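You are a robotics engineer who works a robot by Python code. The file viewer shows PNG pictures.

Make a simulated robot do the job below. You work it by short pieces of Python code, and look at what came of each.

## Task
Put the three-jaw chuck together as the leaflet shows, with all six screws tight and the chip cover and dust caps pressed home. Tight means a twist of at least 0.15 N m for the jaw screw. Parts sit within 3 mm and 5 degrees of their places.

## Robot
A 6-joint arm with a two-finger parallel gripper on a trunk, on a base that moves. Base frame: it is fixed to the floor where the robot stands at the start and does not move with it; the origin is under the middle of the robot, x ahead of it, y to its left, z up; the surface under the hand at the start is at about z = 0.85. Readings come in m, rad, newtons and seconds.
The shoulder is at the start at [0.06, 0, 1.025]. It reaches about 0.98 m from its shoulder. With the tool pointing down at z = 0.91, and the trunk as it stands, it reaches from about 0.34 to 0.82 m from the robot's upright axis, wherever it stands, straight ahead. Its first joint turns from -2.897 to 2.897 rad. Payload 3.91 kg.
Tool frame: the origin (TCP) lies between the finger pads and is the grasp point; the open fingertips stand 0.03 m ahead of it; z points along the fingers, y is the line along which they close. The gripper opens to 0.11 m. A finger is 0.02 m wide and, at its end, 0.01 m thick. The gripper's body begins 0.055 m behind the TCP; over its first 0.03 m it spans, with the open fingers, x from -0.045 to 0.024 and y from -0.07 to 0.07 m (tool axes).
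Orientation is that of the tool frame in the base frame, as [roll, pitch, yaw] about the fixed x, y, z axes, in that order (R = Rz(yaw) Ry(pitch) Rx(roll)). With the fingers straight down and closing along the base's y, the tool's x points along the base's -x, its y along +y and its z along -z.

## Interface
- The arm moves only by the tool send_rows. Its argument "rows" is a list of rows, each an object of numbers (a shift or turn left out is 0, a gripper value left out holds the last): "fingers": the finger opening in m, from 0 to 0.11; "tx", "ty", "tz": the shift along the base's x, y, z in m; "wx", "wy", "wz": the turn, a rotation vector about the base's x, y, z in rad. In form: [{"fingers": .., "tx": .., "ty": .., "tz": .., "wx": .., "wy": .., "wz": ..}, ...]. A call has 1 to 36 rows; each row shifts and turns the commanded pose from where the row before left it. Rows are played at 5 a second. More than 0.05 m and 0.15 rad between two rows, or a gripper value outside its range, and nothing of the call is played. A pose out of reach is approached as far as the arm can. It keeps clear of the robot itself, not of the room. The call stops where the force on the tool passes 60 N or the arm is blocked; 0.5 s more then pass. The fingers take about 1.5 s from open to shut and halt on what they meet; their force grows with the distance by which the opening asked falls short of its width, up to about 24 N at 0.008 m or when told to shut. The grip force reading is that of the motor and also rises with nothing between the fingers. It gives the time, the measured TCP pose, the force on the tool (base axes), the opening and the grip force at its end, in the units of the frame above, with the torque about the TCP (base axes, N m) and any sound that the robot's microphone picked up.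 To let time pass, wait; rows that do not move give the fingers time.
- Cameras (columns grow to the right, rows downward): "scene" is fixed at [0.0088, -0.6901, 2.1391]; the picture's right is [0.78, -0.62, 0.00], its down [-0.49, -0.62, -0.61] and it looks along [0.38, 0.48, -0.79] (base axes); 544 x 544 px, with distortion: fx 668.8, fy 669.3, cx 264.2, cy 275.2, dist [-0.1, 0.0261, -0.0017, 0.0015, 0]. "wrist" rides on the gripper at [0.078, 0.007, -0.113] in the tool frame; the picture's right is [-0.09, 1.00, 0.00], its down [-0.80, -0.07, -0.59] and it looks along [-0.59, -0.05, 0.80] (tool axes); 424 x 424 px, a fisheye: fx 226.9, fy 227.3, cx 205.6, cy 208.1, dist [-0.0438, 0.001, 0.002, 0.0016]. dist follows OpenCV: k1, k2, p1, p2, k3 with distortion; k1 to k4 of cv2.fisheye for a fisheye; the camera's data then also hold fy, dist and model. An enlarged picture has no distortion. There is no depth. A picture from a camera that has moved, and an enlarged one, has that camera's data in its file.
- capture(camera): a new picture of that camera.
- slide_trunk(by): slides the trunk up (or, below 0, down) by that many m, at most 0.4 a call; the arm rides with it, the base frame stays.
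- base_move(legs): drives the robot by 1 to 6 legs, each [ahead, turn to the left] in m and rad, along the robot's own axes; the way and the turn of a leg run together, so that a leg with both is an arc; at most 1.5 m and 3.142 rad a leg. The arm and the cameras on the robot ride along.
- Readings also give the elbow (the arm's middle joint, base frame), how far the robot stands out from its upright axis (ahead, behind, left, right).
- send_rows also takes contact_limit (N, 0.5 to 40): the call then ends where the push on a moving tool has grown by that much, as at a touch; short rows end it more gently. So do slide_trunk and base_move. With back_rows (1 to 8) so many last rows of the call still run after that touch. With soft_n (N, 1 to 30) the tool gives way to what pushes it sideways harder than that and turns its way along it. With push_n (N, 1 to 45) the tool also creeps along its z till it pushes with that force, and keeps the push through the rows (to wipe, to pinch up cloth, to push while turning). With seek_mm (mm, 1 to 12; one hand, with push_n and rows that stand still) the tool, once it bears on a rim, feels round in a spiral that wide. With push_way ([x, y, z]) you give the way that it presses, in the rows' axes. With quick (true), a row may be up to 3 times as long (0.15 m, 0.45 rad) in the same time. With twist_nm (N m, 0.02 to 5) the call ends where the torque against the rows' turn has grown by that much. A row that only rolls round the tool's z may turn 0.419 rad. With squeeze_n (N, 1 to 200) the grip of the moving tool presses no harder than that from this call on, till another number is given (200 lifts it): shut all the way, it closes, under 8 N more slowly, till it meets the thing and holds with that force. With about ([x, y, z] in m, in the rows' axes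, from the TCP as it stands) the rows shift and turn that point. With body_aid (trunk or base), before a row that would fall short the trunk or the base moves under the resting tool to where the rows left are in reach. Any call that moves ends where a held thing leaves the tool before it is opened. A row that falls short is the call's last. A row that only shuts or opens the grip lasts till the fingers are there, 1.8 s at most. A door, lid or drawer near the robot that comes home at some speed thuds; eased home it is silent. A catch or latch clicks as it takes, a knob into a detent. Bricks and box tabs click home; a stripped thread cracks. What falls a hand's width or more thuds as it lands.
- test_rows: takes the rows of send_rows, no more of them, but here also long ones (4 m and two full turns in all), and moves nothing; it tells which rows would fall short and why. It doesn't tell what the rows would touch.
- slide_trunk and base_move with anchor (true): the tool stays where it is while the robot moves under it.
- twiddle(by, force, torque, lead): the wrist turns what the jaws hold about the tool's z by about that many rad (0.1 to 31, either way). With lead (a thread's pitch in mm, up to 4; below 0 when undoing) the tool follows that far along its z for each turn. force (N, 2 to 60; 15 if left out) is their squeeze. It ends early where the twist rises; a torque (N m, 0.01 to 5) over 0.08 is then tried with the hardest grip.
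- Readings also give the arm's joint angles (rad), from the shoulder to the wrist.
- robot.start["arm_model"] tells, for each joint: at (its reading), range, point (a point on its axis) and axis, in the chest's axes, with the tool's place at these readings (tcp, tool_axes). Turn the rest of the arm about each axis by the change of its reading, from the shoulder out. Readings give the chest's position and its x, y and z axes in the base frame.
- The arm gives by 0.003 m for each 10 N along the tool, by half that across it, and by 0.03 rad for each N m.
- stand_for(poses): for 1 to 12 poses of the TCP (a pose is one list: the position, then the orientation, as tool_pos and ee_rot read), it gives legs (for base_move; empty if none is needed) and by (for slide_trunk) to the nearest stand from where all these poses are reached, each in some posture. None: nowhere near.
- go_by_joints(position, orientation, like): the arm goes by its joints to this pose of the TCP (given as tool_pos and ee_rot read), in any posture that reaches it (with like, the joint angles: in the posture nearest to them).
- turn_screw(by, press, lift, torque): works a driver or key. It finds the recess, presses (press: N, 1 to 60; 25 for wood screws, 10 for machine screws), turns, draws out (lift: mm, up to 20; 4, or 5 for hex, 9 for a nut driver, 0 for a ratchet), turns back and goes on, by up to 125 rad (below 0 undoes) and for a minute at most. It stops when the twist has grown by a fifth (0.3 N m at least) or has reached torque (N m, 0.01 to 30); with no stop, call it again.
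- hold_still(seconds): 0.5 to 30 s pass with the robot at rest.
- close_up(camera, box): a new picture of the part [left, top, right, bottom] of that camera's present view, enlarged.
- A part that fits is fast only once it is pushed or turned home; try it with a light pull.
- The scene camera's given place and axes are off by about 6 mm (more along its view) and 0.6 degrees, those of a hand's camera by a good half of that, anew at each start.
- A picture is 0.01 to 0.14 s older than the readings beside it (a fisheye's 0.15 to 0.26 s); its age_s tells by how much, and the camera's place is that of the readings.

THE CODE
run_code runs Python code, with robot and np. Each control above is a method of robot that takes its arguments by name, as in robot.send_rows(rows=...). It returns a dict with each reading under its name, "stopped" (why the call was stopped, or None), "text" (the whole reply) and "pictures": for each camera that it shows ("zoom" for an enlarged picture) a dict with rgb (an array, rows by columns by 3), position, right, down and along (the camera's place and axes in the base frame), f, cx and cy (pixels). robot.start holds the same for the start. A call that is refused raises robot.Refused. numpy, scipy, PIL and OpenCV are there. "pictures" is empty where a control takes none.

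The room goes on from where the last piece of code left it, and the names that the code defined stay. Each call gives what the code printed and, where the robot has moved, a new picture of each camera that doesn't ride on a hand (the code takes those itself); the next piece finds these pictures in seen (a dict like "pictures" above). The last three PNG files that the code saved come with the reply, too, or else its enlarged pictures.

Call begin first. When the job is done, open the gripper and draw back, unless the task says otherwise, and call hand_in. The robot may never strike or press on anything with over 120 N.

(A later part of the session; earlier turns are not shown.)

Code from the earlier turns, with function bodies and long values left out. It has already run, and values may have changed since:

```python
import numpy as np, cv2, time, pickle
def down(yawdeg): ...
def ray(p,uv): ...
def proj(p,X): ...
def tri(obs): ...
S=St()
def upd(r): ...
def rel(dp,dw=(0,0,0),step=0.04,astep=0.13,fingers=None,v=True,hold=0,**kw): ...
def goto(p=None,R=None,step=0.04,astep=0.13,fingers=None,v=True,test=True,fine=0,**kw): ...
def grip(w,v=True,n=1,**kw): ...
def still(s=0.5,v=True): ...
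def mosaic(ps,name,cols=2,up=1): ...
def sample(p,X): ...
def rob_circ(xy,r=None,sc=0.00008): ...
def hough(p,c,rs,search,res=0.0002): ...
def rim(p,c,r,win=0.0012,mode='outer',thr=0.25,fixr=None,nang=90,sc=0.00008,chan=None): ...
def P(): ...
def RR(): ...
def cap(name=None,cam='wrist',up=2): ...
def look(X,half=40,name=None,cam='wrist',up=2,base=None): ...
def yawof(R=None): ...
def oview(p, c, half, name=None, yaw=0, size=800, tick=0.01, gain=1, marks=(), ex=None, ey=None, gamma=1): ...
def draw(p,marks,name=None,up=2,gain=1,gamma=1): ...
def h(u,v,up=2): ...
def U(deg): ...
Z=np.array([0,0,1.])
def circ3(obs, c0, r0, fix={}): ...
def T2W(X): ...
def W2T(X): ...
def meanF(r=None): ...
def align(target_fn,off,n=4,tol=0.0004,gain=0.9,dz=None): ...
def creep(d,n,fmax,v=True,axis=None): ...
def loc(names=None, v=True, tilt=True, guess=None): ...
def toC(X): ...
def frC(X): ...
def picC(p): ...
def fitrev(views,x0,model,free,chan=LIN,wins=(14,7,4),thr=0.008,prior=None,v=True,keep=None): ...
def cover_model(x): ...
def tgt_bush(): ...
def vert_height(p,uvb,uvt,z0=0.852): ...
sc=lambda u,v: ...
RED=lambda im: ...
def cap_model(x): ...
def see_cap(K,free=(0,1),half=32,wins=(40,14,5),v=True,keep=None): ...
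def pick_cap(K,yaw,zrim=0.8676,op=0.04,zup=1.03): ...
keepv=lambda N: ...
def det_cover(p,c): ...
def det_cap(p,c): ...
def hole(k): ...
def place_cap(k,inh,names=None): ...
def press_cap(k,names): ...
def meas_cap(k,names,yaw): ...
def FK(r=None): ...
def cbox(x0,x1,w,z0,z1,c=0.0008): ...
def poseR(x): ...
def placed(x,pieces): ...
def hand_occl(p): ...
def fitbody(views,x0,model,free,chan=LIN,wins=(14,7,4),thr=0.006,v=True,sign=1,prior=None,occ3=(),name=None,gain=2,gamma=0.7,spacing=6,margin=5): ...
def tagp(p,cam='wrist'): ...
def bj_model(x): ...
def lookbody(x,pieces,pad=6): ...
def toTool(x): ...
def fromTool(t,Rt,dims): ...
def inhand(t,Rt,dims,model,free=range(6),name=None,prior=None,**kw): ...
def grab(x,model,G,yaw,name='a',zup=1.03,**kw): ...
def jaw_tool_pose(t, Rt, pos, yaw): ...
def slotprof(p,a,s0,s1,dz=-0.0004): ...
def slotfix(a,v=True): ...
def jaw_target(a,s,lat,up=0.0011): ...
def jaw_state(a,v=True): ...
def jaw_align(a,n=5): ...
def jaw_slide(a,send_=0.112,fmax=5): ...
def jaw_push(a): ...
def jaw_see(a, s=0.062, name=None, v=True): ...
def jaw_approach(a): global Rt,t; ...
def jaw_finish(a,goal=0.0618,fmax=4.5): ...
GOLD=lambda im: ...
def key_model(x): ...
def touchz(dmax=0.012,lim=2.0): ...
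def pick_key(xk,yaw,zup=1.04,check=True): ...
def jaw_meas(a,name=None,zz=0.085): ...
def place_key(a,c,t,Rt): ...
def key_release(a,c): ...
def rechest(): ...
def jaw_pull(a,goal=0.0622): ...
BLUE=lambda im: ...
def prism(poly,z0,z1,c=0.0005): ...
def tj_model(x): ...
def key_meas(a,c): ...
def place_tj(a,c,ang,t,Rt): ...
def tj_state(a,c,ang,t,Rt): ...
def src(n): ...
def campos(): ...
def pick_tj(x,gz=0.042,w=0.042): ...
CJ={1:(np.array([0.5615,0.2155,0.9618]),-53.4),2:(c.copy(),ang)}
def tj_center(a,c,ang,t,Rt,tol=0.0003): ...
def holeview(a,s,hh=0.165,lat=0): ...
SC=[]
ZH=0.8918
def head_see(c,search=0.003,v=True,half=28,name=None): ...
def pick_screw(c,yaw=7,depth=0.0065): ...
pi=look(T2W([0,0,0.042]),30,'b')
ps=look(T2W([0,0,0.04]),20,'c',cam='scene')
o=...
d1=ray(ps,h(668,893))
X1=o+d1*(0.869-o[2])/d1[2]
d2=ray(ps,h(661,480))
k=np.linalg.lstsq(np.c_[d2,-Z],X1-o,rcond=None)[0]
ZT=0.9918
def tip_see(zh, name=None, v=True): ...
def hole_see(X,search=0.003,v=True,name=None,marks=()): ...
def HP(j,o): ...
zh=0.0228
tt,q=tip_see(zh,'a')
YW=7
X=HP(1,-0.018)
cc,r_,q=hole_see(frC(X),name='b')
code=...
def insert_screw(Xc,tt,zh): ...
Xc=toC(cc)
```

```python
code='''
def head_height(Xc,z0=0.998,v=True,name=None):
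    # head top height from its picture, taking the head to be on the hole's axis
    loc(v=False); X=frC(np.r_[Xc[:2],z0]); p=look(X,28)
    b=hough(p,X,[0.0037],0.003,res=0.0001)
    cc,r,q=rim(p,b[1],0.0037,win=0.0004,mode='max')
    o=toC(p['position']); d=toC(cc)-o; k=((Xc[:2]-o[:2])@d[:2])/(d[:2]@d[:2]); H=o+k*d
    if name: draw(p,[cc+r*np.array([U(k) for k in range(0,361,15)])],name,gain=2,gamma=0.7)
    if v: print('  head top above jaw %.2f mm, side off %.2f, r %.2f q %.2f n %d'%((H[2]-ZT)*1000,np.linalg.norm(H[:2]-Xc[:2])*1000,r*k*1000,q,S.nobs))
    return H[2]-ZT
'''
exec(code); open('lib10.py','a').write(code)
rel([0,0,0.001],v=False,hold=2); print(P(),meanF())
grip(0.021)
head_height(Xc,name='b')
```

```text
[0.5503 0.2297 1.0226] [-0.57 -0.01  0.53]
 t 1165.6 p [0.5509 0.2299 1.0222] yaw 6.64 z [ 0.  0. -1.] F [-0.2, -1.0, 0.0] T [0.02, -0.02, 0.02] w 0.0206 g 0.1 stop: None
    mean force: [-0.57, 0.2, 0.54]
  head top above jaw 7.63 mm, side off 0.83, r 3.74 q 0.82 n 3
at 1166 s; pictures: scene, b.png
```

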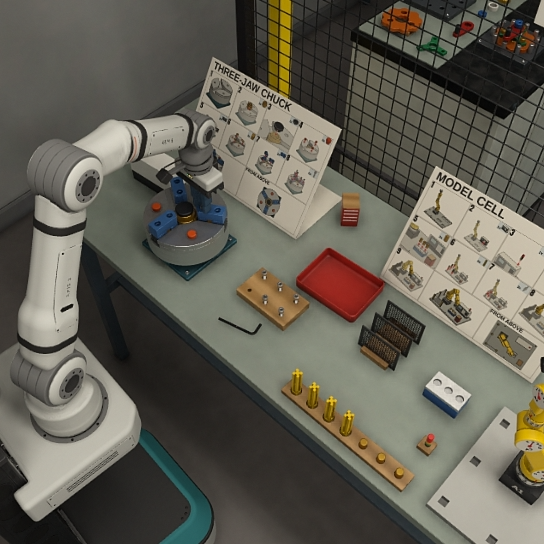

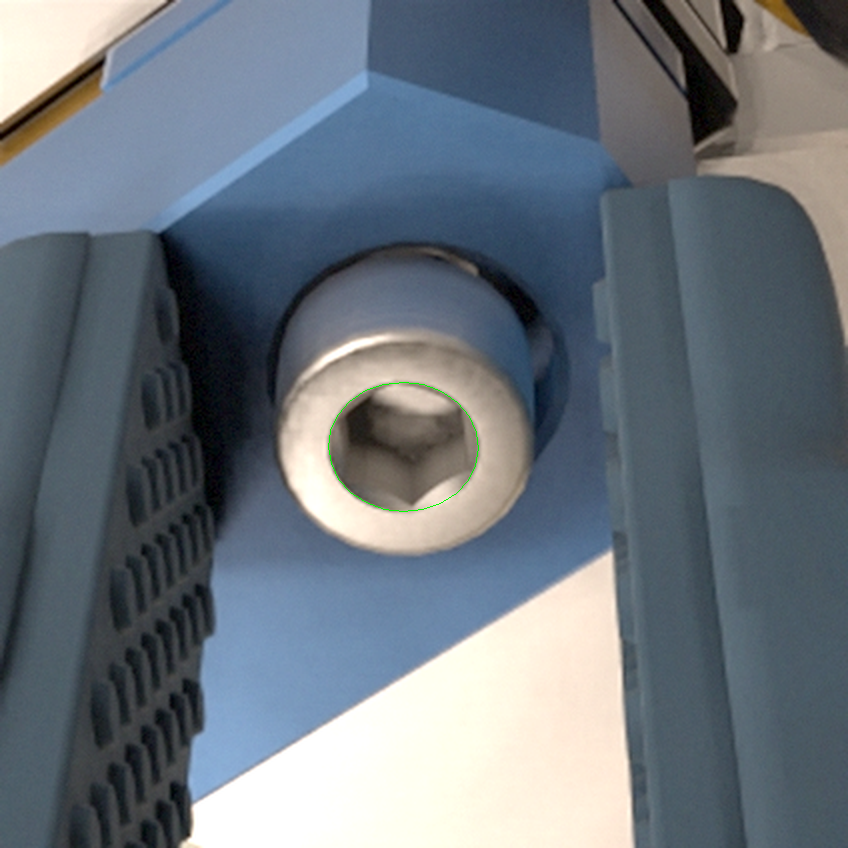

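```python
code='''
def centre_on(Xc,gap,n=5,tol=0.0003,v=True):
    # puts the fingertip middle over Xc, gap above the jaw top, tool upright
    for i in range(n):
        loc(v=False); d=frC(np.r_[Xc[:2],ZT+gap])-T2W([0,0,0.03])
        zt=RR()[:,2]; dw=np.cross(zt,-Z)
        if np.linalg.norm(d[:2])<tol and abs(d[2])<tol*1.3 and np.linalg.norm(dw)<0.006: break
        if i<n-1: rel(d*0.75,dw*0.5,v=False,hold=2)
    if v: print('  centred: off mm',(-d*1000).round(2),'tilt mrad %.1f'%(np.linalg.norm(dw)*1000),'F',meanF(),'n',S.nobs)
'''
exec(code); open('lib10.py','a').write(code)
centre_on(Xc,0.0025)
r=upd(robot.twiddle(by=6.28,force=15,torque=0.2,lead=1.25)); print(r['text'])
print(P(),yawof())
head_height(Xc,name='b')
```

```text
centred: off mm [-0.35 -0.14  0.2 ] tilt mrad 0.6 F [0.37 0.05 0.03] n 3
t: 1194.7
tool_pos: [0.5508, 0.2305, 1.0251]
ee_rot: [-3.138, 0.007, -3.02]
contact_force: [-0.4, 0.3, 0.6]
mean force: [0.22, -0.34, -0.05]
wrist_torque: [-0.02, -0.02, 0.03]
gripper_width: 0.0187
grasp_force: 0.1
joint angles: [-0.295, 0.367, 0.0, 1.735, -0.005, 1.033, 0.237]
elbow: [0.2296, 0.1115, 1.3868]
trunk travel left (down, up): [-0.45, 0.16]
robot x, y, heading: [0.0049, 0.0472, 0.06]
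stands out: [0.607, 0.26, 0.263, 0.263]
chest position: [0.0058, 0.0468, 1.0251]
chest axes: [[0.9982, 0.0599, -0.0001], [-0.0599, 0.9982, 0.0], [0.0001, 0.0001, 1.0]]
fingers rolled: 6.283
strokes: 4
[0.5505 0.23   1.0234] 6.905816989184945
  head top above jaw 5.25 mm, side off 0.85, r 3.76 q 0.83 n 3
at 1195 s; pictures: scene, b.png
```

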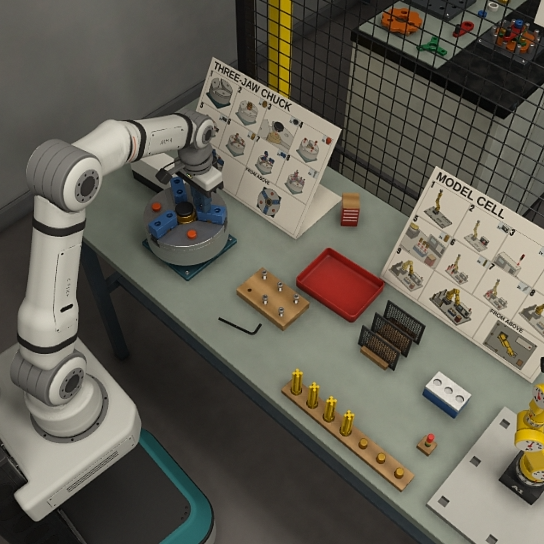

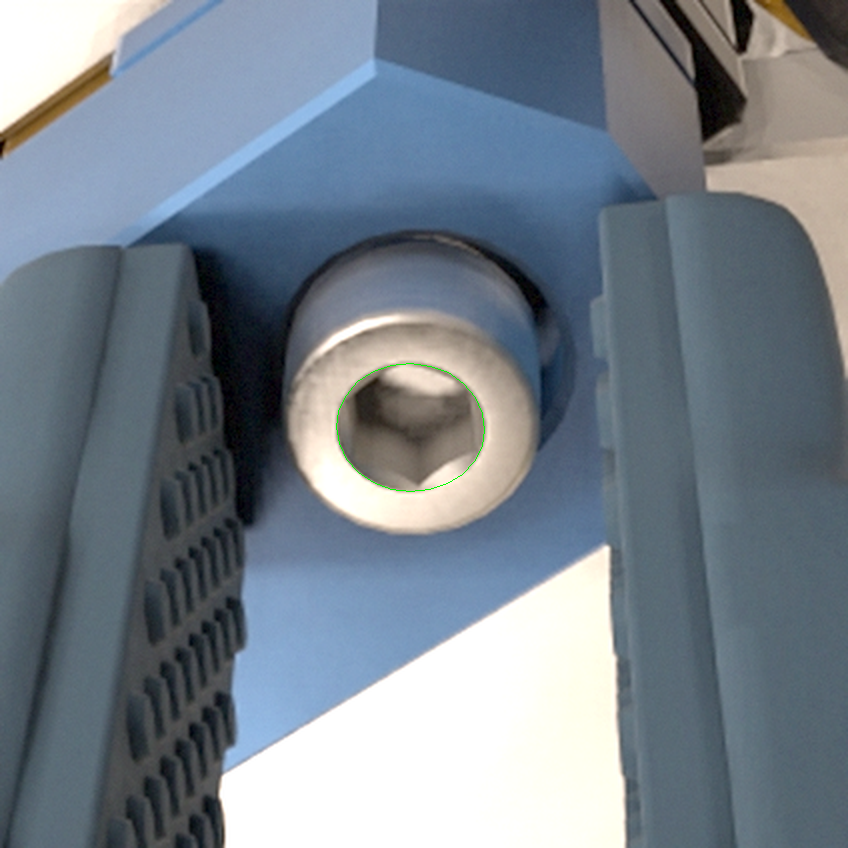

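```python
code='''
def head_obs(Xc,z0):
    loc(v=False); X=frC(np.r_[Xc[:2],z0]); p=look(X,28)
    b=hough(p,X,[0.0037],0.004,res=0.0001)
    cc,r,q=rim(p,b[1],0.0037,win=0.0004,mode='max')
    pc=picC(p); return pc,proj(pc,toC(cc)),q,S.nobs
def head3(Xc,z0=0.997,yaws=(7,97),name='m',up=0.016):
    obs=[]; ims=[]
    for y in yaws:
        goto(np.r_[P()[:2],ZT+0.03+up],None,v=False)
        goto(np.r_[Xc[:2],ZT+0.03+up],down(y),v=False); still(v=False)
        pc,uv,q,n=head_obs(Xc,z0); obs.append((pc,uv)); print('   q %.2f n %d'%(q,n),end='')
    H,e=tri(obs)
    for pc,uv in obs:
        ims.append(oview(pc,np.r_[Xc[:2],ZT],0.014,None,yaw=180+7,gain=2,gamma=0.7,tick=0.002,size=500,marks=[np.r_[H[:2],ZT]+0.0065*np.array([U(k) for k in range(0,361,15)])]))
    if name: mosaic(ims,name,cols=len(ims))
    print('  head top above jaw %.2f'%((H[2]-ZT)*1000),'off',((H-Xc)[:2]*1000).round(2),'err',np.round(np.array(e)*1000,2))
    return H
'''
exec(code); open('lib10.py','a').write(code)
H=head3(Xc,yaws=(7,67,-53))
```

```text
q 0.72 n 3   q 0.72 n 3   q 0.88 n 3  head top above jaw 5.67 off [-0.29 -0.78] err [0.04 0.09 0.06]
at 1204 s; pictures: scene, m.png
```

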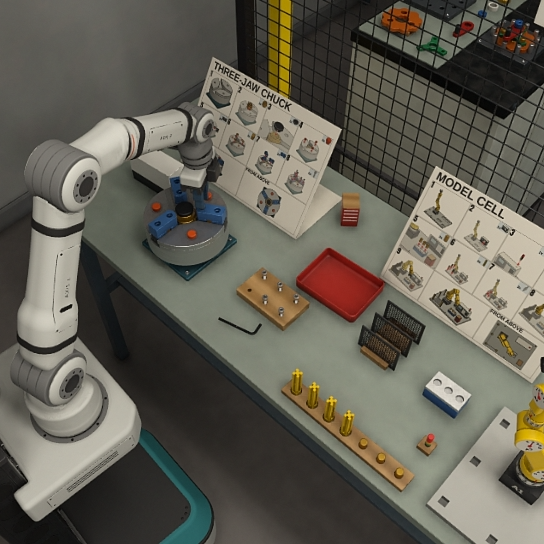

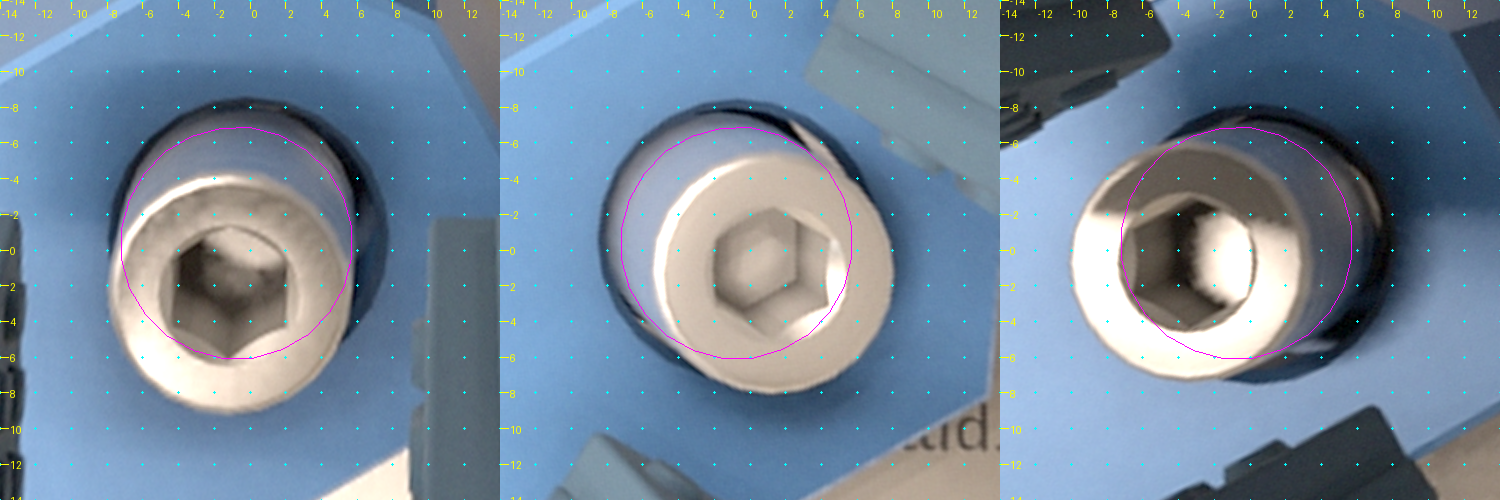

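```python
code='''
def fetch(i,depth=0.0055):
    goto(np.r_[P()[:2],1.08],None,v=False)
    goto(np.r_[SC[i][:2],1.06],down(7),v=False)
    pick_screw(SC[i],depth=depth)
    zh=P()[2]-ZH
    r=rel([0,0,0.026],step=0.003,contact_limit=4,v=False); assert not r['stopped']
    goto(np.r_[P()[:2],0.985],down(7),step=0.02,v=False); still(v=False)
    cc,r_,q=head_see(T2W([0,0,zh])); tt,q=tip_see(zh,'a')
    assert q>0.6 and np.linalg.norm(tt[:2])<0.003 and 0.0105<S.last['gripper_width']<0.013
    return tt,zh
def over_hole(j,o,zh,yaw=7):
    X=HP(j,o)
    goto(np.r_[P()[:2],1.085],down(yaw),v=False)
    goto(np.r_[X[:2],1.085],down(yaw),v=False)
    goto(X+Z*(zh+0.038+0.02),down(yaw),v=False); still(v=False); loc()
    cc,r_,q=hole_see(frC(X),name='b'); print('  hole vs expected',((toC(cc)-X)*1000).round(2))
    assert q>0.5 and abs(r_-0.0078)<0.0003 and S.nobs>=2
    return toC(cc)
'''
exec(code); open('lib10.py','a').write(code)
XS={(1,-1):np.r_[H[:2],ZT]}
tt,zh=fetch(3)
Xc=over_hole(1,0.018,zh)
```

```text
head [0.5916 0.0528 0.8918] r 3.73 q 0.88 score 0.93 rel tool [ 0.66 -0.02 37.29]
  head [0.5912 0.0537 0.8918] r 3.71 q 0.96 score 0.92 rel tool [ 0.2   0.27 25.19]
 t 1216.2 p [0.5913 0.0527 0.9169] yaw 7.05 z [ 0.003  0.005 -1.   ] F [-0.2, 0.4, 0.7] T [-0.01, 0.01, -0.02] w 0.0108 g 23.7 stop: None
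    mean force: [0.01, 0.27, 0.48]
  head [0.5909 0.0514 0.9598] r 3.71 q 0.88 score 0.91 rel tool [ 0.18  0.14 25.14]
  tip in tool [-0.29  0.17 62.34] q 1.00
  loc d [ 0.05  0.87 -0.22] rot [-0.1 -0.2  2.6] res 0.04 [('c0', 10.5, 1.0), ('c2', 10.5, 1.0), ('c1', 10.5, 1.0)]
  hole [0.5717 0.2024 0.9916] r 7.85 q 0.87 score 0.67
  hole vs expected [-0.7   0.37  0.  ]
at 1223 s; pictures: scene, a.png, b.png
```

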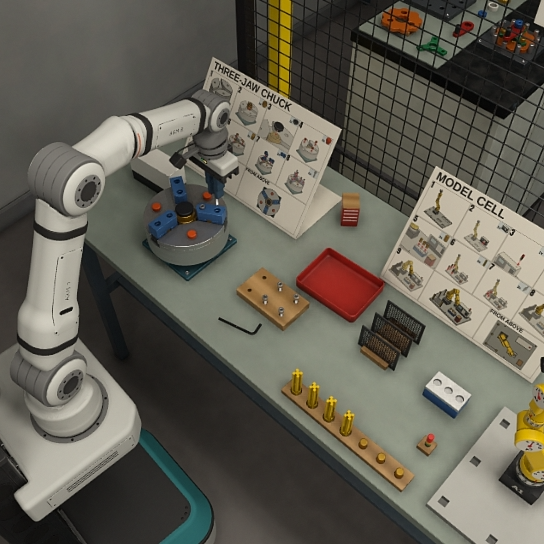

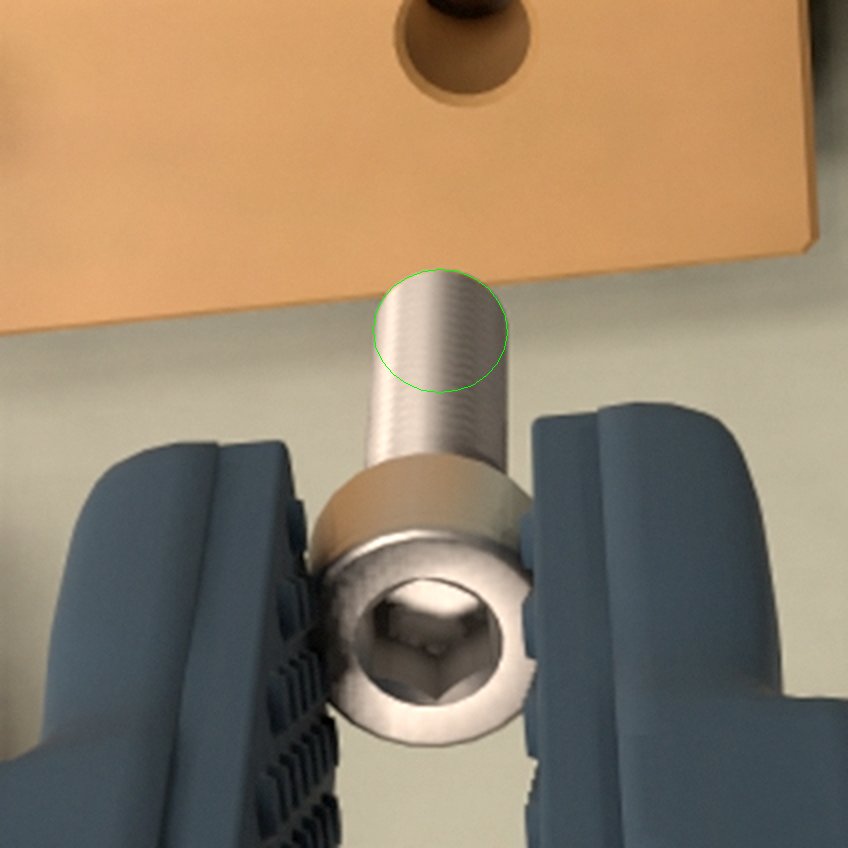

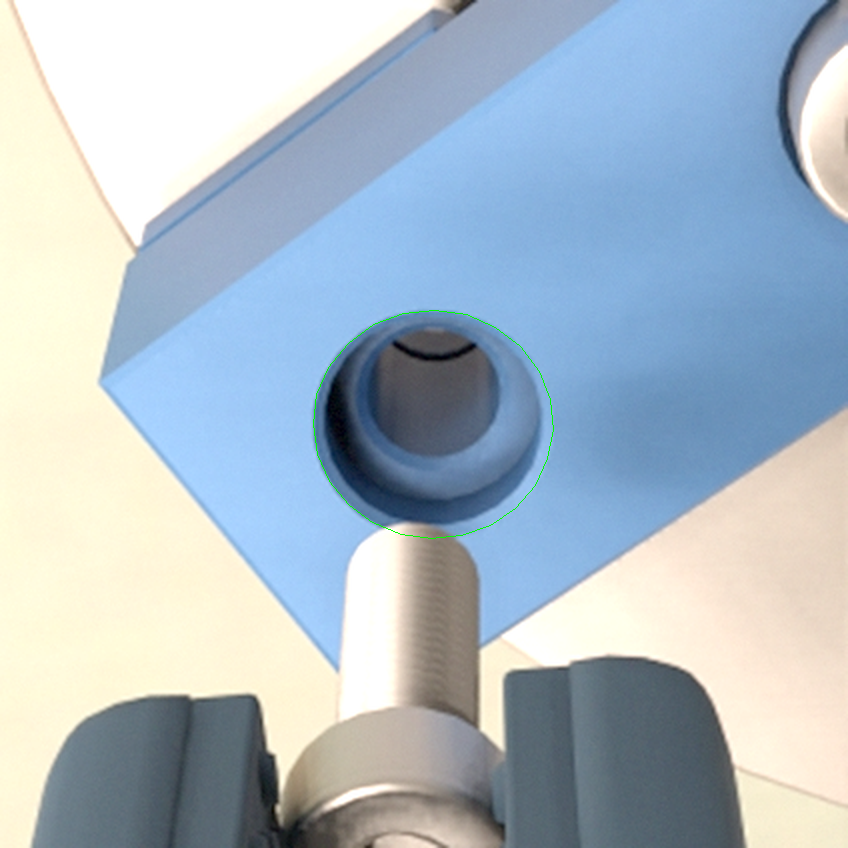

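```python
ok,z0=insert_screw(Xc,tt,zh); assert ok
rel([0,0,0.0008],v=False,hold=2)
grip(0.020,v=False)
centre_on(Xc,0.0025)
def tw(by,**kw):
    r=upd(robot.twiddle(by=by,**kw))
    print('  twiddle',{k:r[k] for k in r if k in('t','stopped','fingers rolled','strokes','wrist_torque','mean force','gripper_width')},P(),'yaw %.1f'%yawof())
    ex=[l for l in r['text'].split('\n') if not l.startswith(('t:','tool_pos','ee_rot','contact_force','wrist_torque','gripper_width','grasp_force','joint angles','elbow','trunk travel','robot x','stands out','chest ','joints allow','mean force','fingers rolled','strokes'))]
    if ex: print('   ',ex)
    return r
r=tw(6.28,force=15,torque=0.2,lead=1.25)
H=head3(Xc,yaws=(7,67))
XS[(1,1)]=np.r_[H[:2],ZT]
```

```text
align d mm [ 1.29 -1.56  0.  ] gap 0.5
  align d mm [-0.   -0.75  0.  ] gap -0.0
  align d mm [-0.14  0.73  0.  ] gap 0.2
  align d mm [-0.43  1.14  0.  ] gap 0.6
  rim at cbore floor 1.0483, tip at base jaw 1.0246
   p [0.5722 0.2013 1.0518] F [ 0.35  0.11 -0.26] w 0.0108 []
   p [0.5716 0.2011 1.0504] F [ 0.27 -0.31  0.06] w 0.0108 []
   p [0.5724 0.2013 1.0479] F [-0.12  0.11 -0.09] w 0.0108 []
   p [0.5724 0.2013 1.0461] F [ 0.02 -0.12 -0.33] w 0.0108 []
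   p [0.573  0.2015 1.0449] F [ 0.15 -0.12 -0.35] w 0.0108 []
   p [0.5724 0.2019 1.0285] [-0.08  0.04 -0.52]
   p [0.5716 0.2028 1.0275] F [-0.32 -0.3  -0.3 ] w 0.0108 []
   p [0.5706 0.2018 1.0243] F [ 0.31  0.66 -1.62] w 0.0108 []
   p [0.5712 0.2016 1.0241] F [-0.01  0.3   0.23] w 0.0108 []
   p [0.5718 0.2017 1.0248] F [0.13 0.03 2.52] w 0.0108 []
  tip below base-jaw top mm -0.13 axis off [-0.74 -0.18]
  centred: off mm [-0.21 -0.01 -0.19] tilt mrad 4.7 F [ 0.03 -0.15 -0.27] n 3
  twiddle {'stopped': None, 't': 1266.1, 'mean force': [-0.35, -0.23, 0.11], 'wrist_torque': [0.01, 0.02, 0.01], 'gripper_width': 0.0202, 'fingers rolled': 6.283, 'strokes': 4} [0.572  0.2027 1.0221] yaw 7.2
   q 0.80 n 3   q 0.72 n 3  head top above jaw 5.92 off [0.09 0.45] err [0.05 0.05]
at 1271 s; pictures: scene, m.png
```

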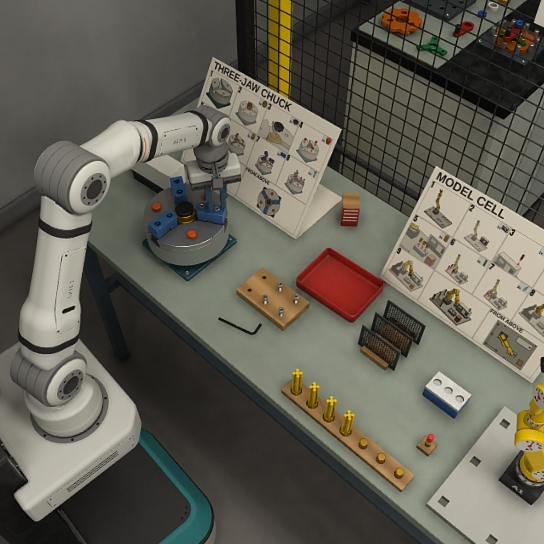

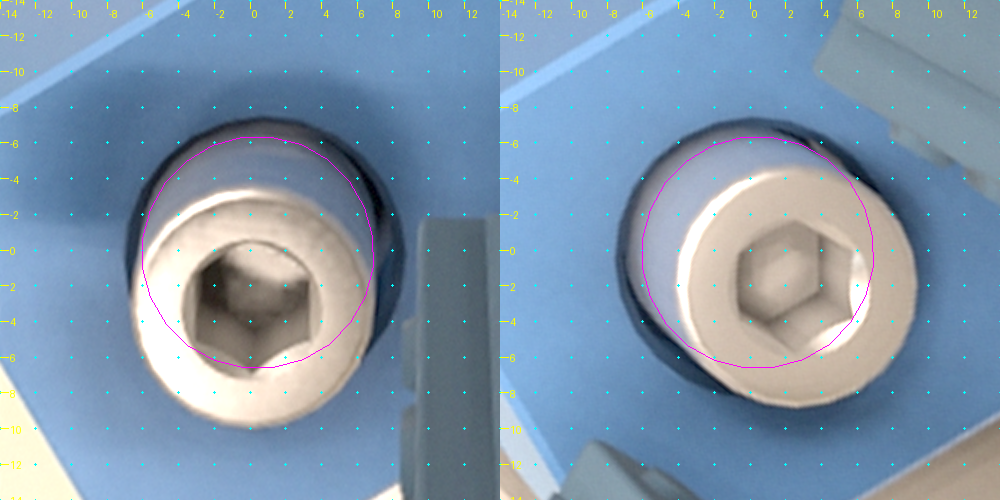

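```python
goto(None,down(7),v=False)
Xc=XS[(1,1)]
goto(np.r_[Xc[:2],ZT+0.034],down(7),step=0.004,contact_limit=3,v=False)
centre_on(Xc,0.0010)
r=tw(25,force=15,torque=0.22,lead=0.1)
loc(); print('tips above jaw',(toC(T2W([0,0,0.03]))-Xc)*1000)
H=head3(Xc,z0=0.995,yaws=(7,67))
```

```text
centred: off mm [ 0.21 -0.27 -0.76] tilt mrad 2.6 F [-0.21 -0.3  -0.11] n 3
  twiddle {'stopped': None, 't': 1342.8, 'mean force': [0.08, -0.09, -0.33], 'wrist_torque': [-0.01, 0.0, 0.02], 'gripper_width': 0.0207, 'fingers rolled': 21.293, 'strokes': 8} [0.5718 0.2033 1.0228] yaw -133.4
  loc d [-0.38  0.8   0.08] rot [-0.1 -0.   1.4] res 0.02 [('c0', 10.5, 1.0), ('c2', 10.5, 1.0), ('c1', 10.5, 1.0)]
tips above jaw [0.1551 0.3166 0.9523]
   q 0.76 n 3   q 0.72 n 3  head top above jaw 2.04 off [-0.43 -0.2 ] err [0.01 0.01]
at 1351 s; pictures: scene, m.png
```

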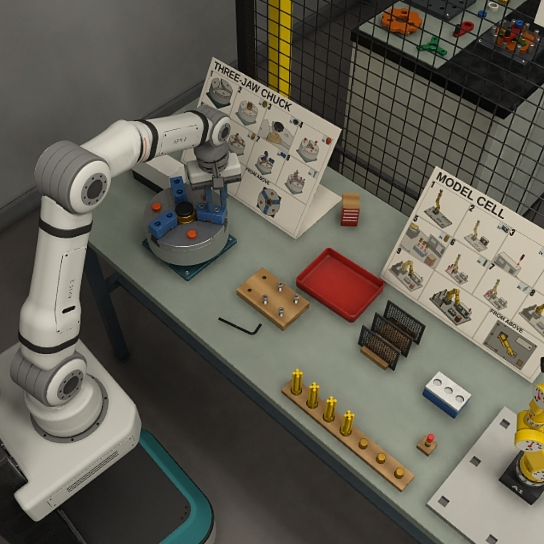

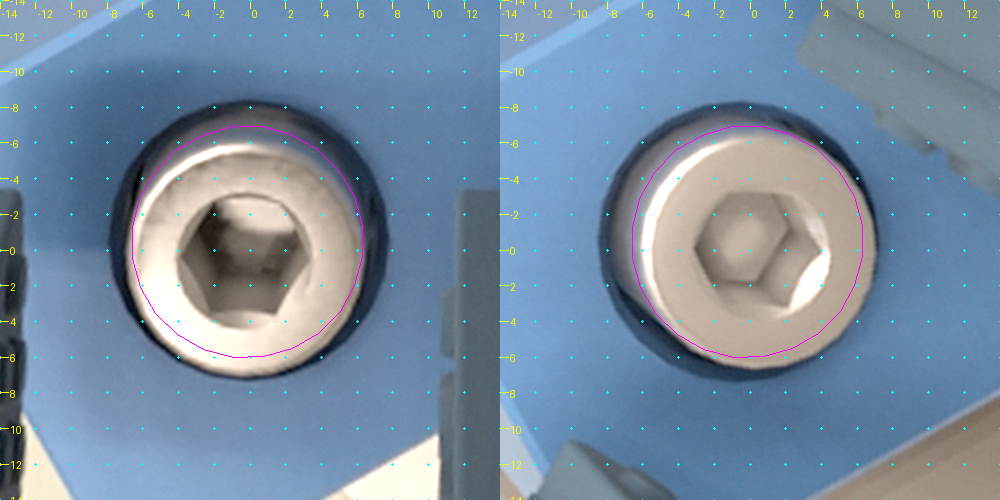

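```python
print(r['text']); print({k:v for k,v in r.items() if k not in('text','pictures')})
```

```text
t: 1342.8
tool_pos: [0.5728, 0.2027, 1.025]
ee_rot: [-3.14, 0.012, 0.811]
contact_force: [0.6, -1.0, -0.4]
mean force: [0.08, -0.09, -0.33]
wrist_torque: [-0.01, 0.0, 0.02]
gripper_width: 0.0207
grasp_force: 0.0
joint angles: [-0.234, 0.403, 0.0, 1.681, -0.005, 1.07, 2.625]
elbow: [0.248, 0.11, 1.3756]
trunk travel left (down, up): [-0.45, 0.16]
robot x, y, heading: [0.0049, 0.0472, 0.06]
stands out: [0.665, 0.26, 0.263, 0.263]
chest position: [0.0058, 0.0468, 1.0251]
chest axes: [[0.9982, 0.0599, -0.0002], [-0.0599, 0.9982, 0.0], [0.0002, 0.0, 1.0]]
fingers rolled: 21.293
strokes: 8
{'stopped': None, 't': 1342.8, 'tool_pos': [0.5728, 0.2027, 1.025], 'ee_rot': [-3.14, 0.012, 0.811], 'contact_force': [0.6, -1.0, -0.4], 'mean force': [0.08, -0.09, -0.33], 'wrist_torque': [-0.01, 0.0, 0.02], 'gripper_width': 0.0207, 'grasp_force': 0.0, 'joint angles': [-0.234, 0.403, 0.0, 1.681, -0.005, 1.07, 2.625], 'elbow': [0.248, 0.11, 1.3756], 'trunk travel left (down, up)': [-0.45, 0.16], 'robot x, y, heading': [0.0049, 0.0472, 0.06], 'stands out': [0.665, 0.26, 0.263, 0.263], 'chest position': [0.0058, 0.0468, 1.0251], 'chest axes': [[0.9982, 0.0599, -0.0002], [-0.0599, 0.9982, 0.0], [0.0002, 0.0, 1.0]], 'fingers rolled': 21.293, 'strokes': 8}
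at 1351 s; pictures: none, as the robot has not moved
```

```python
code='''
def Tz(n=4):
    v=[still(0.5,v=False)['wrist_torque'][2] for i in range(n)]; return float(np.mean(v))
'''
exec(code); open('lib10.py','a').write(code)
Xc=np.r_[H[:2],ZT]; XS[(1,1)]=Xc
goto(np.r_[Xc[:2],ZT+0.034],down(37),step=0.004,contact_limit=3,v=False)
centre_on(Xc,0.0004)
T0=Tz(); print('T0',T0)
grip(0.0,n=2)
look(T2W([0,0,0.03]),28,'a')
for i in range(6):
    r=rel([0,0,0],[0,0,-0.08],v=False,hold=1)
    T=Tz(2); print('yaw %.1f T %.3f'%(yawof(),T-T0),meanF(),S.last['gripper_width'])
    if T-T0>0.2: break
look(T2W([0,0,0.03]),28,'b')
```

```text
centred: off mm [-0.02  0.46  0.02] tilt mrad 1.9 F [ 0.05 -0.16  0.08] n 3
T0 -0.0075
 t 1358.5 p [0.571  0.2022 1.0225] yaw 37.36 z [ 0.002  0.002 -1.   ] F [-0.3, -0.1, 0.8] T [0.0, -0.03, -0.03] w 0.0108 g 23.8 stop: None
    mean force: [-0.47, -0.2, 0.37]
yaw 32.6 T 0.033 [-0.62 -0.48  0.84] 0.0107
yaw 28.1 T 0.062 [-0.27 -0.2   0.83] 0.0107
yaw 23.4 T 0.007 [-0.35  0.33  0.87] 0.0108
yaw 19.0 T 0.048 [-0.31 -0.4   0.81] 0.0108
yaw 14.2 T 0.062 [-0.38 -0.28  0.87] 0.0108
yaw 9.8 T 0.048 [-0.96 -0.31  0.93] 0.0108
at 1368 s; pictures: scene, a.png, b.png
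```

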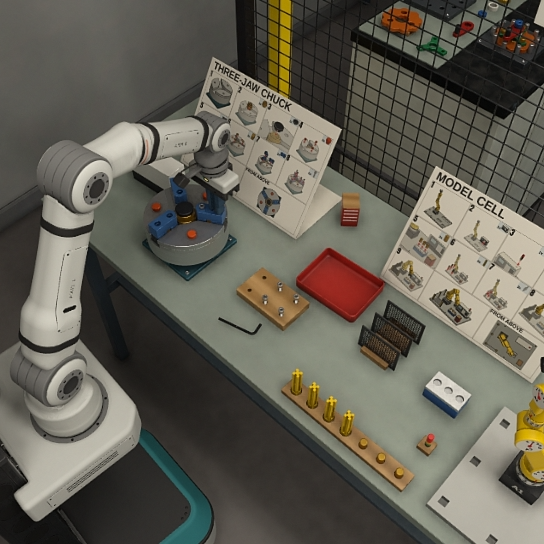

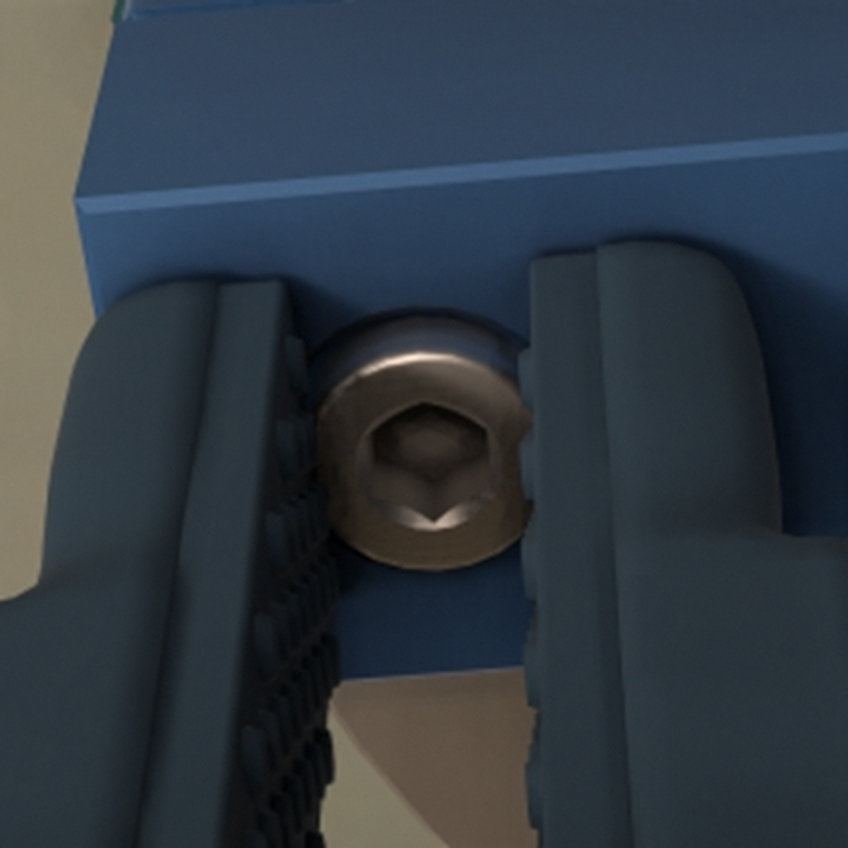

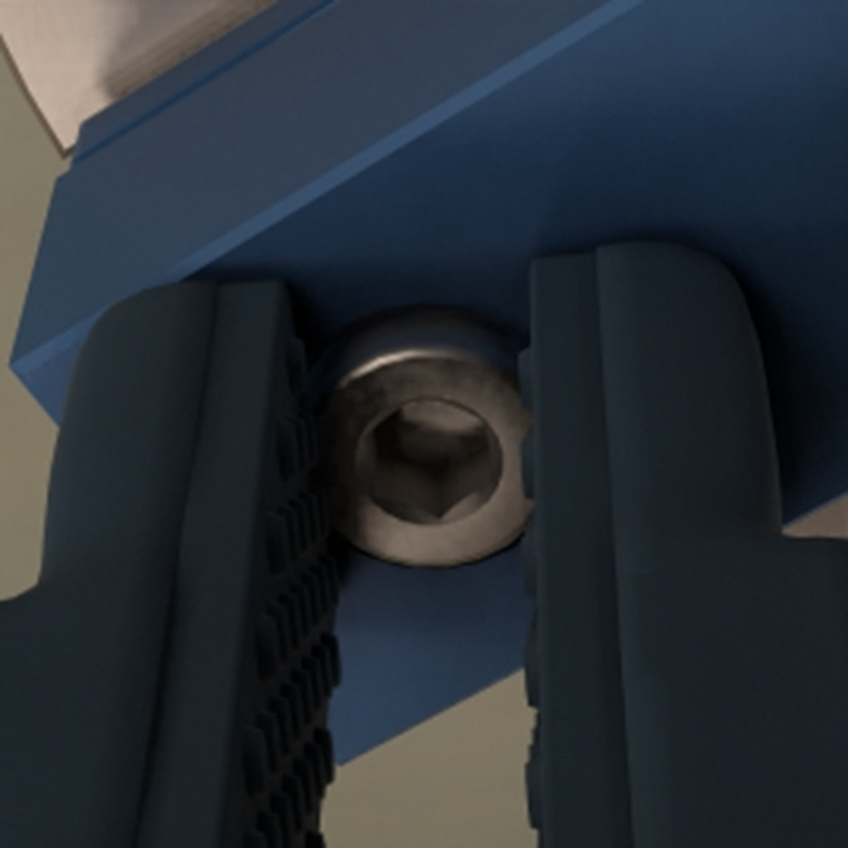

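```python
for i in range(12):
    r=rel([0,0,0],[0,0,-0.2],astep=0.07,v=False,hold=1,twist_nm=0.15)
    T=Tz(2); print('yaw %.1f T %.3f'%(yawof(),T-T0),meanF(),S.last['gripper_width'],P(),r['stopped'])
    if T-T0>0.13 or r['stopped']: break
look(T2W([0,0,0.03]),28,'b')
```

```text
yaw -1.6 T 0.078 [-0.32 -0.36  0.61] 0.0108 [0.5715 0.202  1.0225] None
yaw -13.2 T 0.073 [-0.46  0.05  0.43] 0.0109 [0.571  0.2022 1.0215] None
 t 1374.1 p [0.5717 0.2025 1.0221] yaw -16.04 z [-0.002  0.001 -1.   ] F [0.4, -0.2, 0.2] T [0.01, -0.04, -0.03] w 0.0108 g 24.0 stop: stopped in row 3: the torque grew by the amount asked; the commanded pose is now the measured one
    stopped in row 3: the torque grew by the amount asked; the commanded pose is now the measured one
yaw -15.9 T 0.007 [0.34 0.04 1.05] 0.0108 [0.5717 0.2025 1.0221] stopped in row 3: the torque grew by the amount asked; the commanded pose is now the measured one
at 1375 s; pictures: scene, b.png
```

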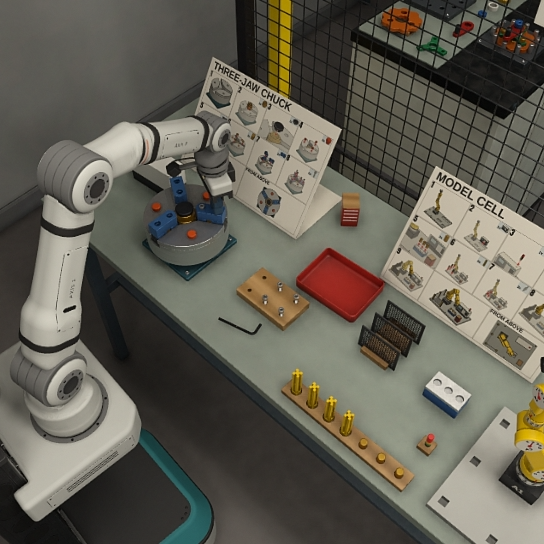

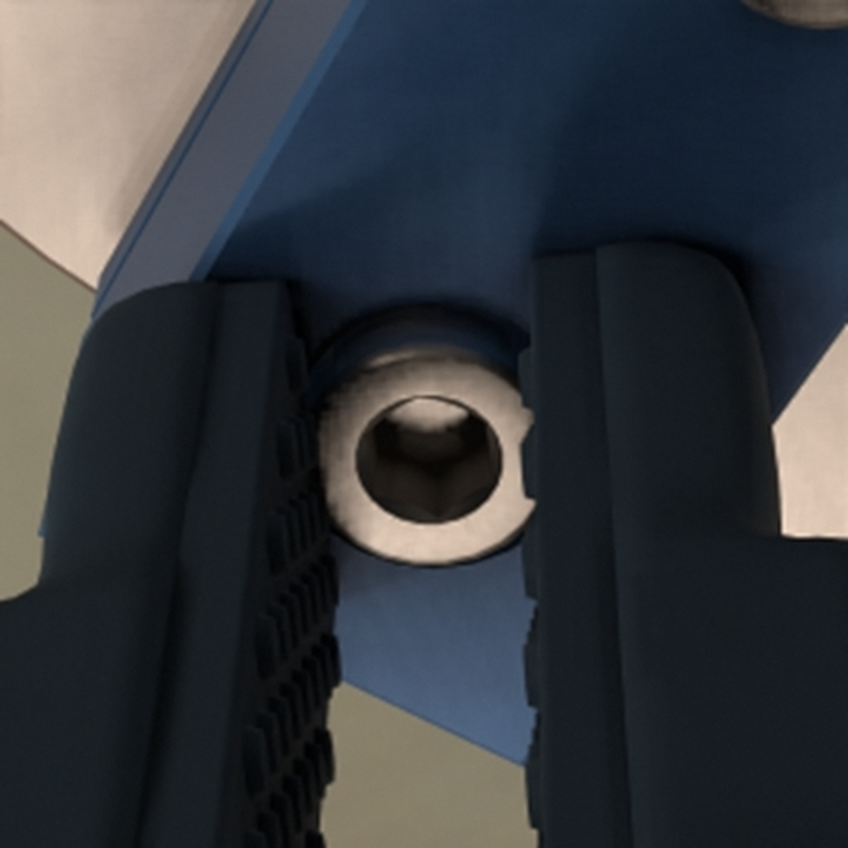

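```python
for i in range(10):
    r=rel([0,0,0],[0,0,-0.015],v=False,hold=1)
    T=Tz(3); print('yaw %.2f T %.3f'%(yawof(),T-T0),meanF(),S.last['gripper_width'],P(),r['stopped'])
    if T-T0>0.4 or r['stopped']: break
p=look(T2W([0,0,0.03]),28); draw(p,[],'b',gain=3,gamma=0.6)
```

```text
yaw -16.85 T 0.077 [-0.61 -0.4   0.58] 0.0108 [0.5716 0.2024 1.0222] None
yaw -17.53 T 0.078 [-0.69 -0.65  0.69] 0.0108 [0.5712 0.2023 1.0222] None
yaw -18.45 T 0.078 [-0.08 -0.33  0.62] 0.0108 [0.5713 0.2023 1.0221] None
yaw -19.37 T 0.071 [-0.59 -0.07  0.65] 0.0108 [0.5713 0.2023 1.0221] None
yaw -20.17 T 0.068 [-0.32 -0.16  0.66] 0.0108 [0.5713 0.2023 1.0221] None
yaw -21.03 T 0.054 [-0.47 -0.45  1.07] 0.0108 [0.5713 0.2023 1.0221] None
yaw -21.86 T 0.071 [-0.8  -0.51  1.06] 0.0105 [0.5713 0.2025 1.0221] None
yaw -22.66 T 0.081 [-0.23 -0.47  0.56] 0.0105 [0.5712 0.2025 1.0211] None
yaw -23.58 T 0.087 [ 0.02 -0.03  0.52] 0.0109 [0.5715 0.2026 1.0218] None
yaw -24.55 T 0.094 [-0.54 -0.25  0.1 ] 0.0109 [0.5718 0.2021 1.0217] None
at 1395 s; pictures: scene, b.png
```

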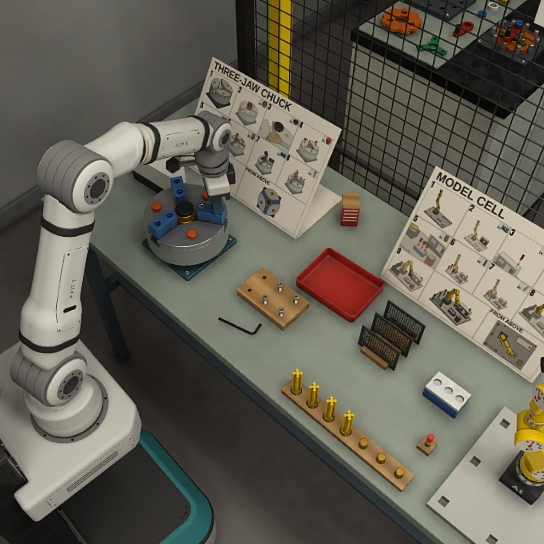

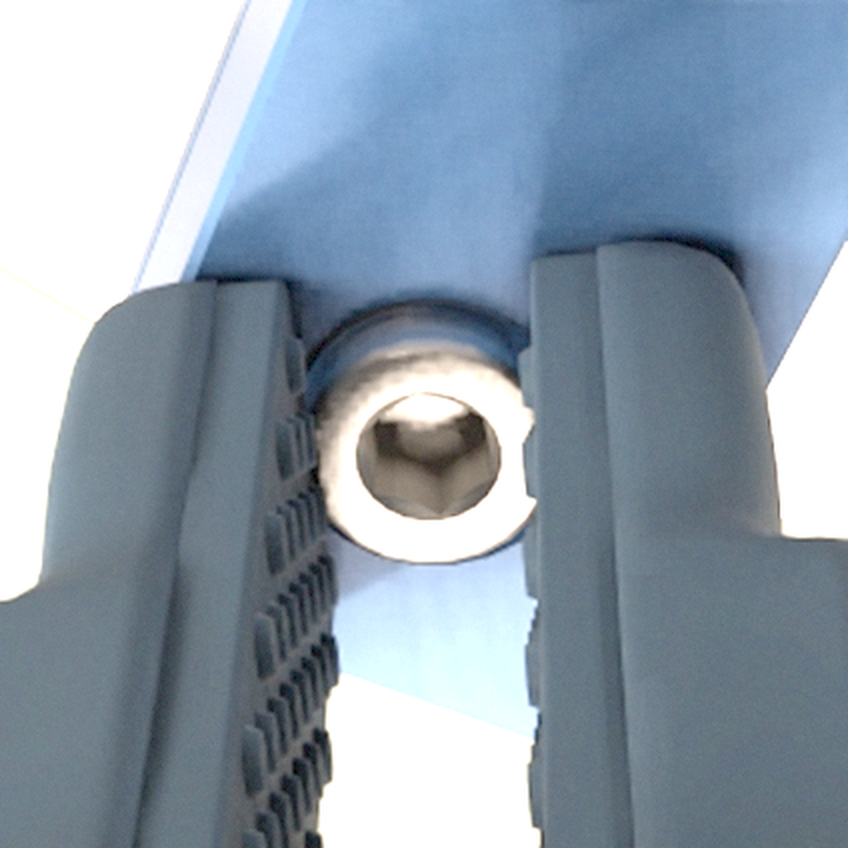

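```python
ims=[]
for i in range(12):
    r=rel([0,0,0],[0,0,-0.1],astep=0.05,v=False,hold=1)
    T=Tz(3); print('yaw %.2f T %.3f'%(yawof(),T-T0),meanF(),S.last['gripper_width'],P(),r['stopped'])
    if i%2==1 or T-T0>0.3: ims.append(draw(look(T2W([0,0,0.03]),28),[],up=1,gain=2.5,gamma=0.6))
    if T-T0>0.3 or r['stopped']: break
mosaic(ims,'m',cols=3)
```

```text
yaw -30.11 T 0.094 [-0.38 -0.34 -0.22] 0.0108 [0.5722 0.2023 1.0222] None
yaw -35.90 T 0.084 [ 1.07 -1.75  0.22] 0.0116 [0.5716 0.2024 1.022 ] None
yaw -41.51 T 0.078 [ 1.49 -1.89  0.  ] 0.0116 [0.5717 0.2024 1.0223] None
yaw -47.33 T 0.101 [-0.61 -0.17  0.33] 0.0118 [0.5715 0.2016 1.0215] None
yaw -52.86 T 0.087 [-0.91 -2.35  0.82] 0.0119 [0.5718 0.2024 1.0222] None
yaw -58.96 T 0.051 [-0.99 -0.49  0.54] 0.0119 [0.5714 0.202  1.0226] None
yaw -64.52 T 0.034 [-1.03 -1.8   0.64] 0.0117 [0.5718 0.2026 1.0218] None
yaw -70.36 T -0.062 [-0.32 -1.    0.31] 0.0113 [0.5723 0.2022 1.0221] None
yaw -76.41 T -0.062 [-0.56 -3.7   0.56] 0.011 [0.5717 0.2023 1.0222] None
yaw -81.82 T 0.071 [-0.56 -0.3   0.44] 0.0106 [0.5717 0.2019 1.0226] None
yaw -87.32 T 0.087 [-1.41  0.03  0.45] 0.0106 [0.5714 0.2018 1.0226] None
yaw -93.16 T 0.081 [-0.65 -0.28  0.35] 0.0111 [0.5706 0.2021 1.0219] None
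at 1422 s; pictures: scene, m.png
```

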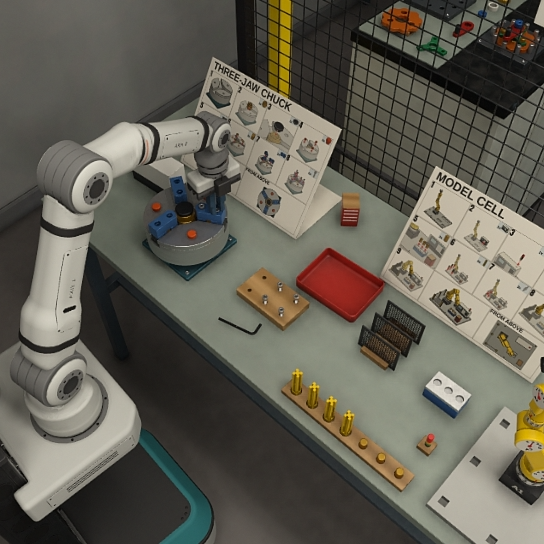

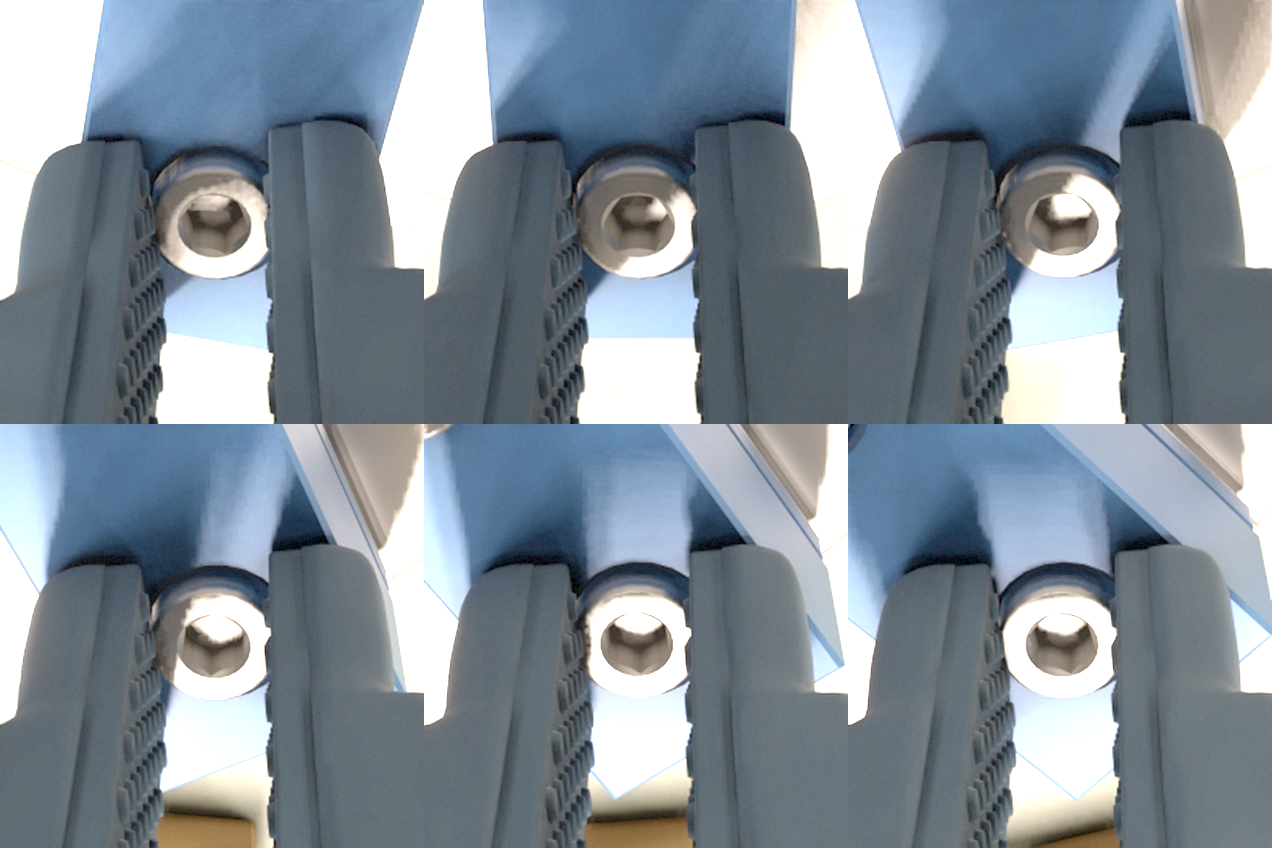

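```python
import time; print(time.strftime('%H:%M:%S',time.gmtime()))
grip(0.021,v=False)
H=head3(XS[(1,1)],z0=0.994,yaws=(-53,7)); XS[(1,1)]=np.r_[H[:2],ZT]
code='''
def run_down(key,hgt,z_end=0.0021):
    Xc=XS[key]
    goto(np.r_[P()[:2],ZT+0.046],None,v=False)
    goto(np.r_[Xc[:2],ZT+0.046],down(7),v=False); still(v=False)
    r=goto(np.r_[Xc[:2],ZT+0.034],down(7),step=0.004,contact_limit=3,v=False); assert not r['stopped']
    centre_on(Xc,0.0012)
    left=(hgt-z_end)/0.00125*2*np.pi
    while left>0.3:
        r=tw(left,force=15,torque=0.07,lead=0.1); left-=r['fingers rolled']
        if r['stopped']: break
    H=head3(Xc,z0=0.994,yaws=(-23,47)); XS[key]=np.r_[H[:2],ZT]
    return H[2]-ZT
'''
exec(code); open('lib10.py','a').write(code)
H=head3(XS[(1,-1)],yaws=(7,67),name=None); XS[(1,-1)]=np.r_[H[:2],ZT]
run_down((1,-1),H[2]-ZT)
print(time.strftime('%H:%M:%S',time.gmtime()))
```

```text
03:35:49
   q 0.78 n 2   q 0.79 n 3  head top above jaw 1.60 off [-0.23  0.49] err [0.04 0.04]
   q 0.72 n 3   q 0.70 n 3  head top above jaw 5.82 off [-0.93  1.69] err [0.02 0.02]
  centred: off mm [ 0.74 -0.54 -0.4 ] tilt mrad 8.8 F [-0.12 -0.02  0.27] n 3
  twiddle {'stopped': None, 't': 1504.6, 'mean force': [-0.36, 0.02, -0.51], 'wrist_torque': [-0.04, -0.01, 0.01], 'gripper_width': 0.0207, 'fingers rolled': 14.661, 'strokes': 8} [0.5491 0.2321 1.0225] yaw -91.6
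  twiddle {'stopped': 'the twist at the wrist rose to the torque asked for', 't': 1526.7, 'mean force': [0.14, -0.06, 0.59], 'wrist_torque': [0.0, -0.05, 0.01], 'gripper_width': 0.0191, 'fingers rolled': 2.985, 'strokes': 3} [0.5488 0.2326 1.0215] yaw -30.2
    ['stopped: the twist at the wrist rose to the torque asked for']
   q 0.81 n 3   q 0.68 n 3  head top above jaw 2.00 off [-0.39  0.63] err [0.03 0.03]
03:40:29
at 1532 s; pictures: scene, m.png
```

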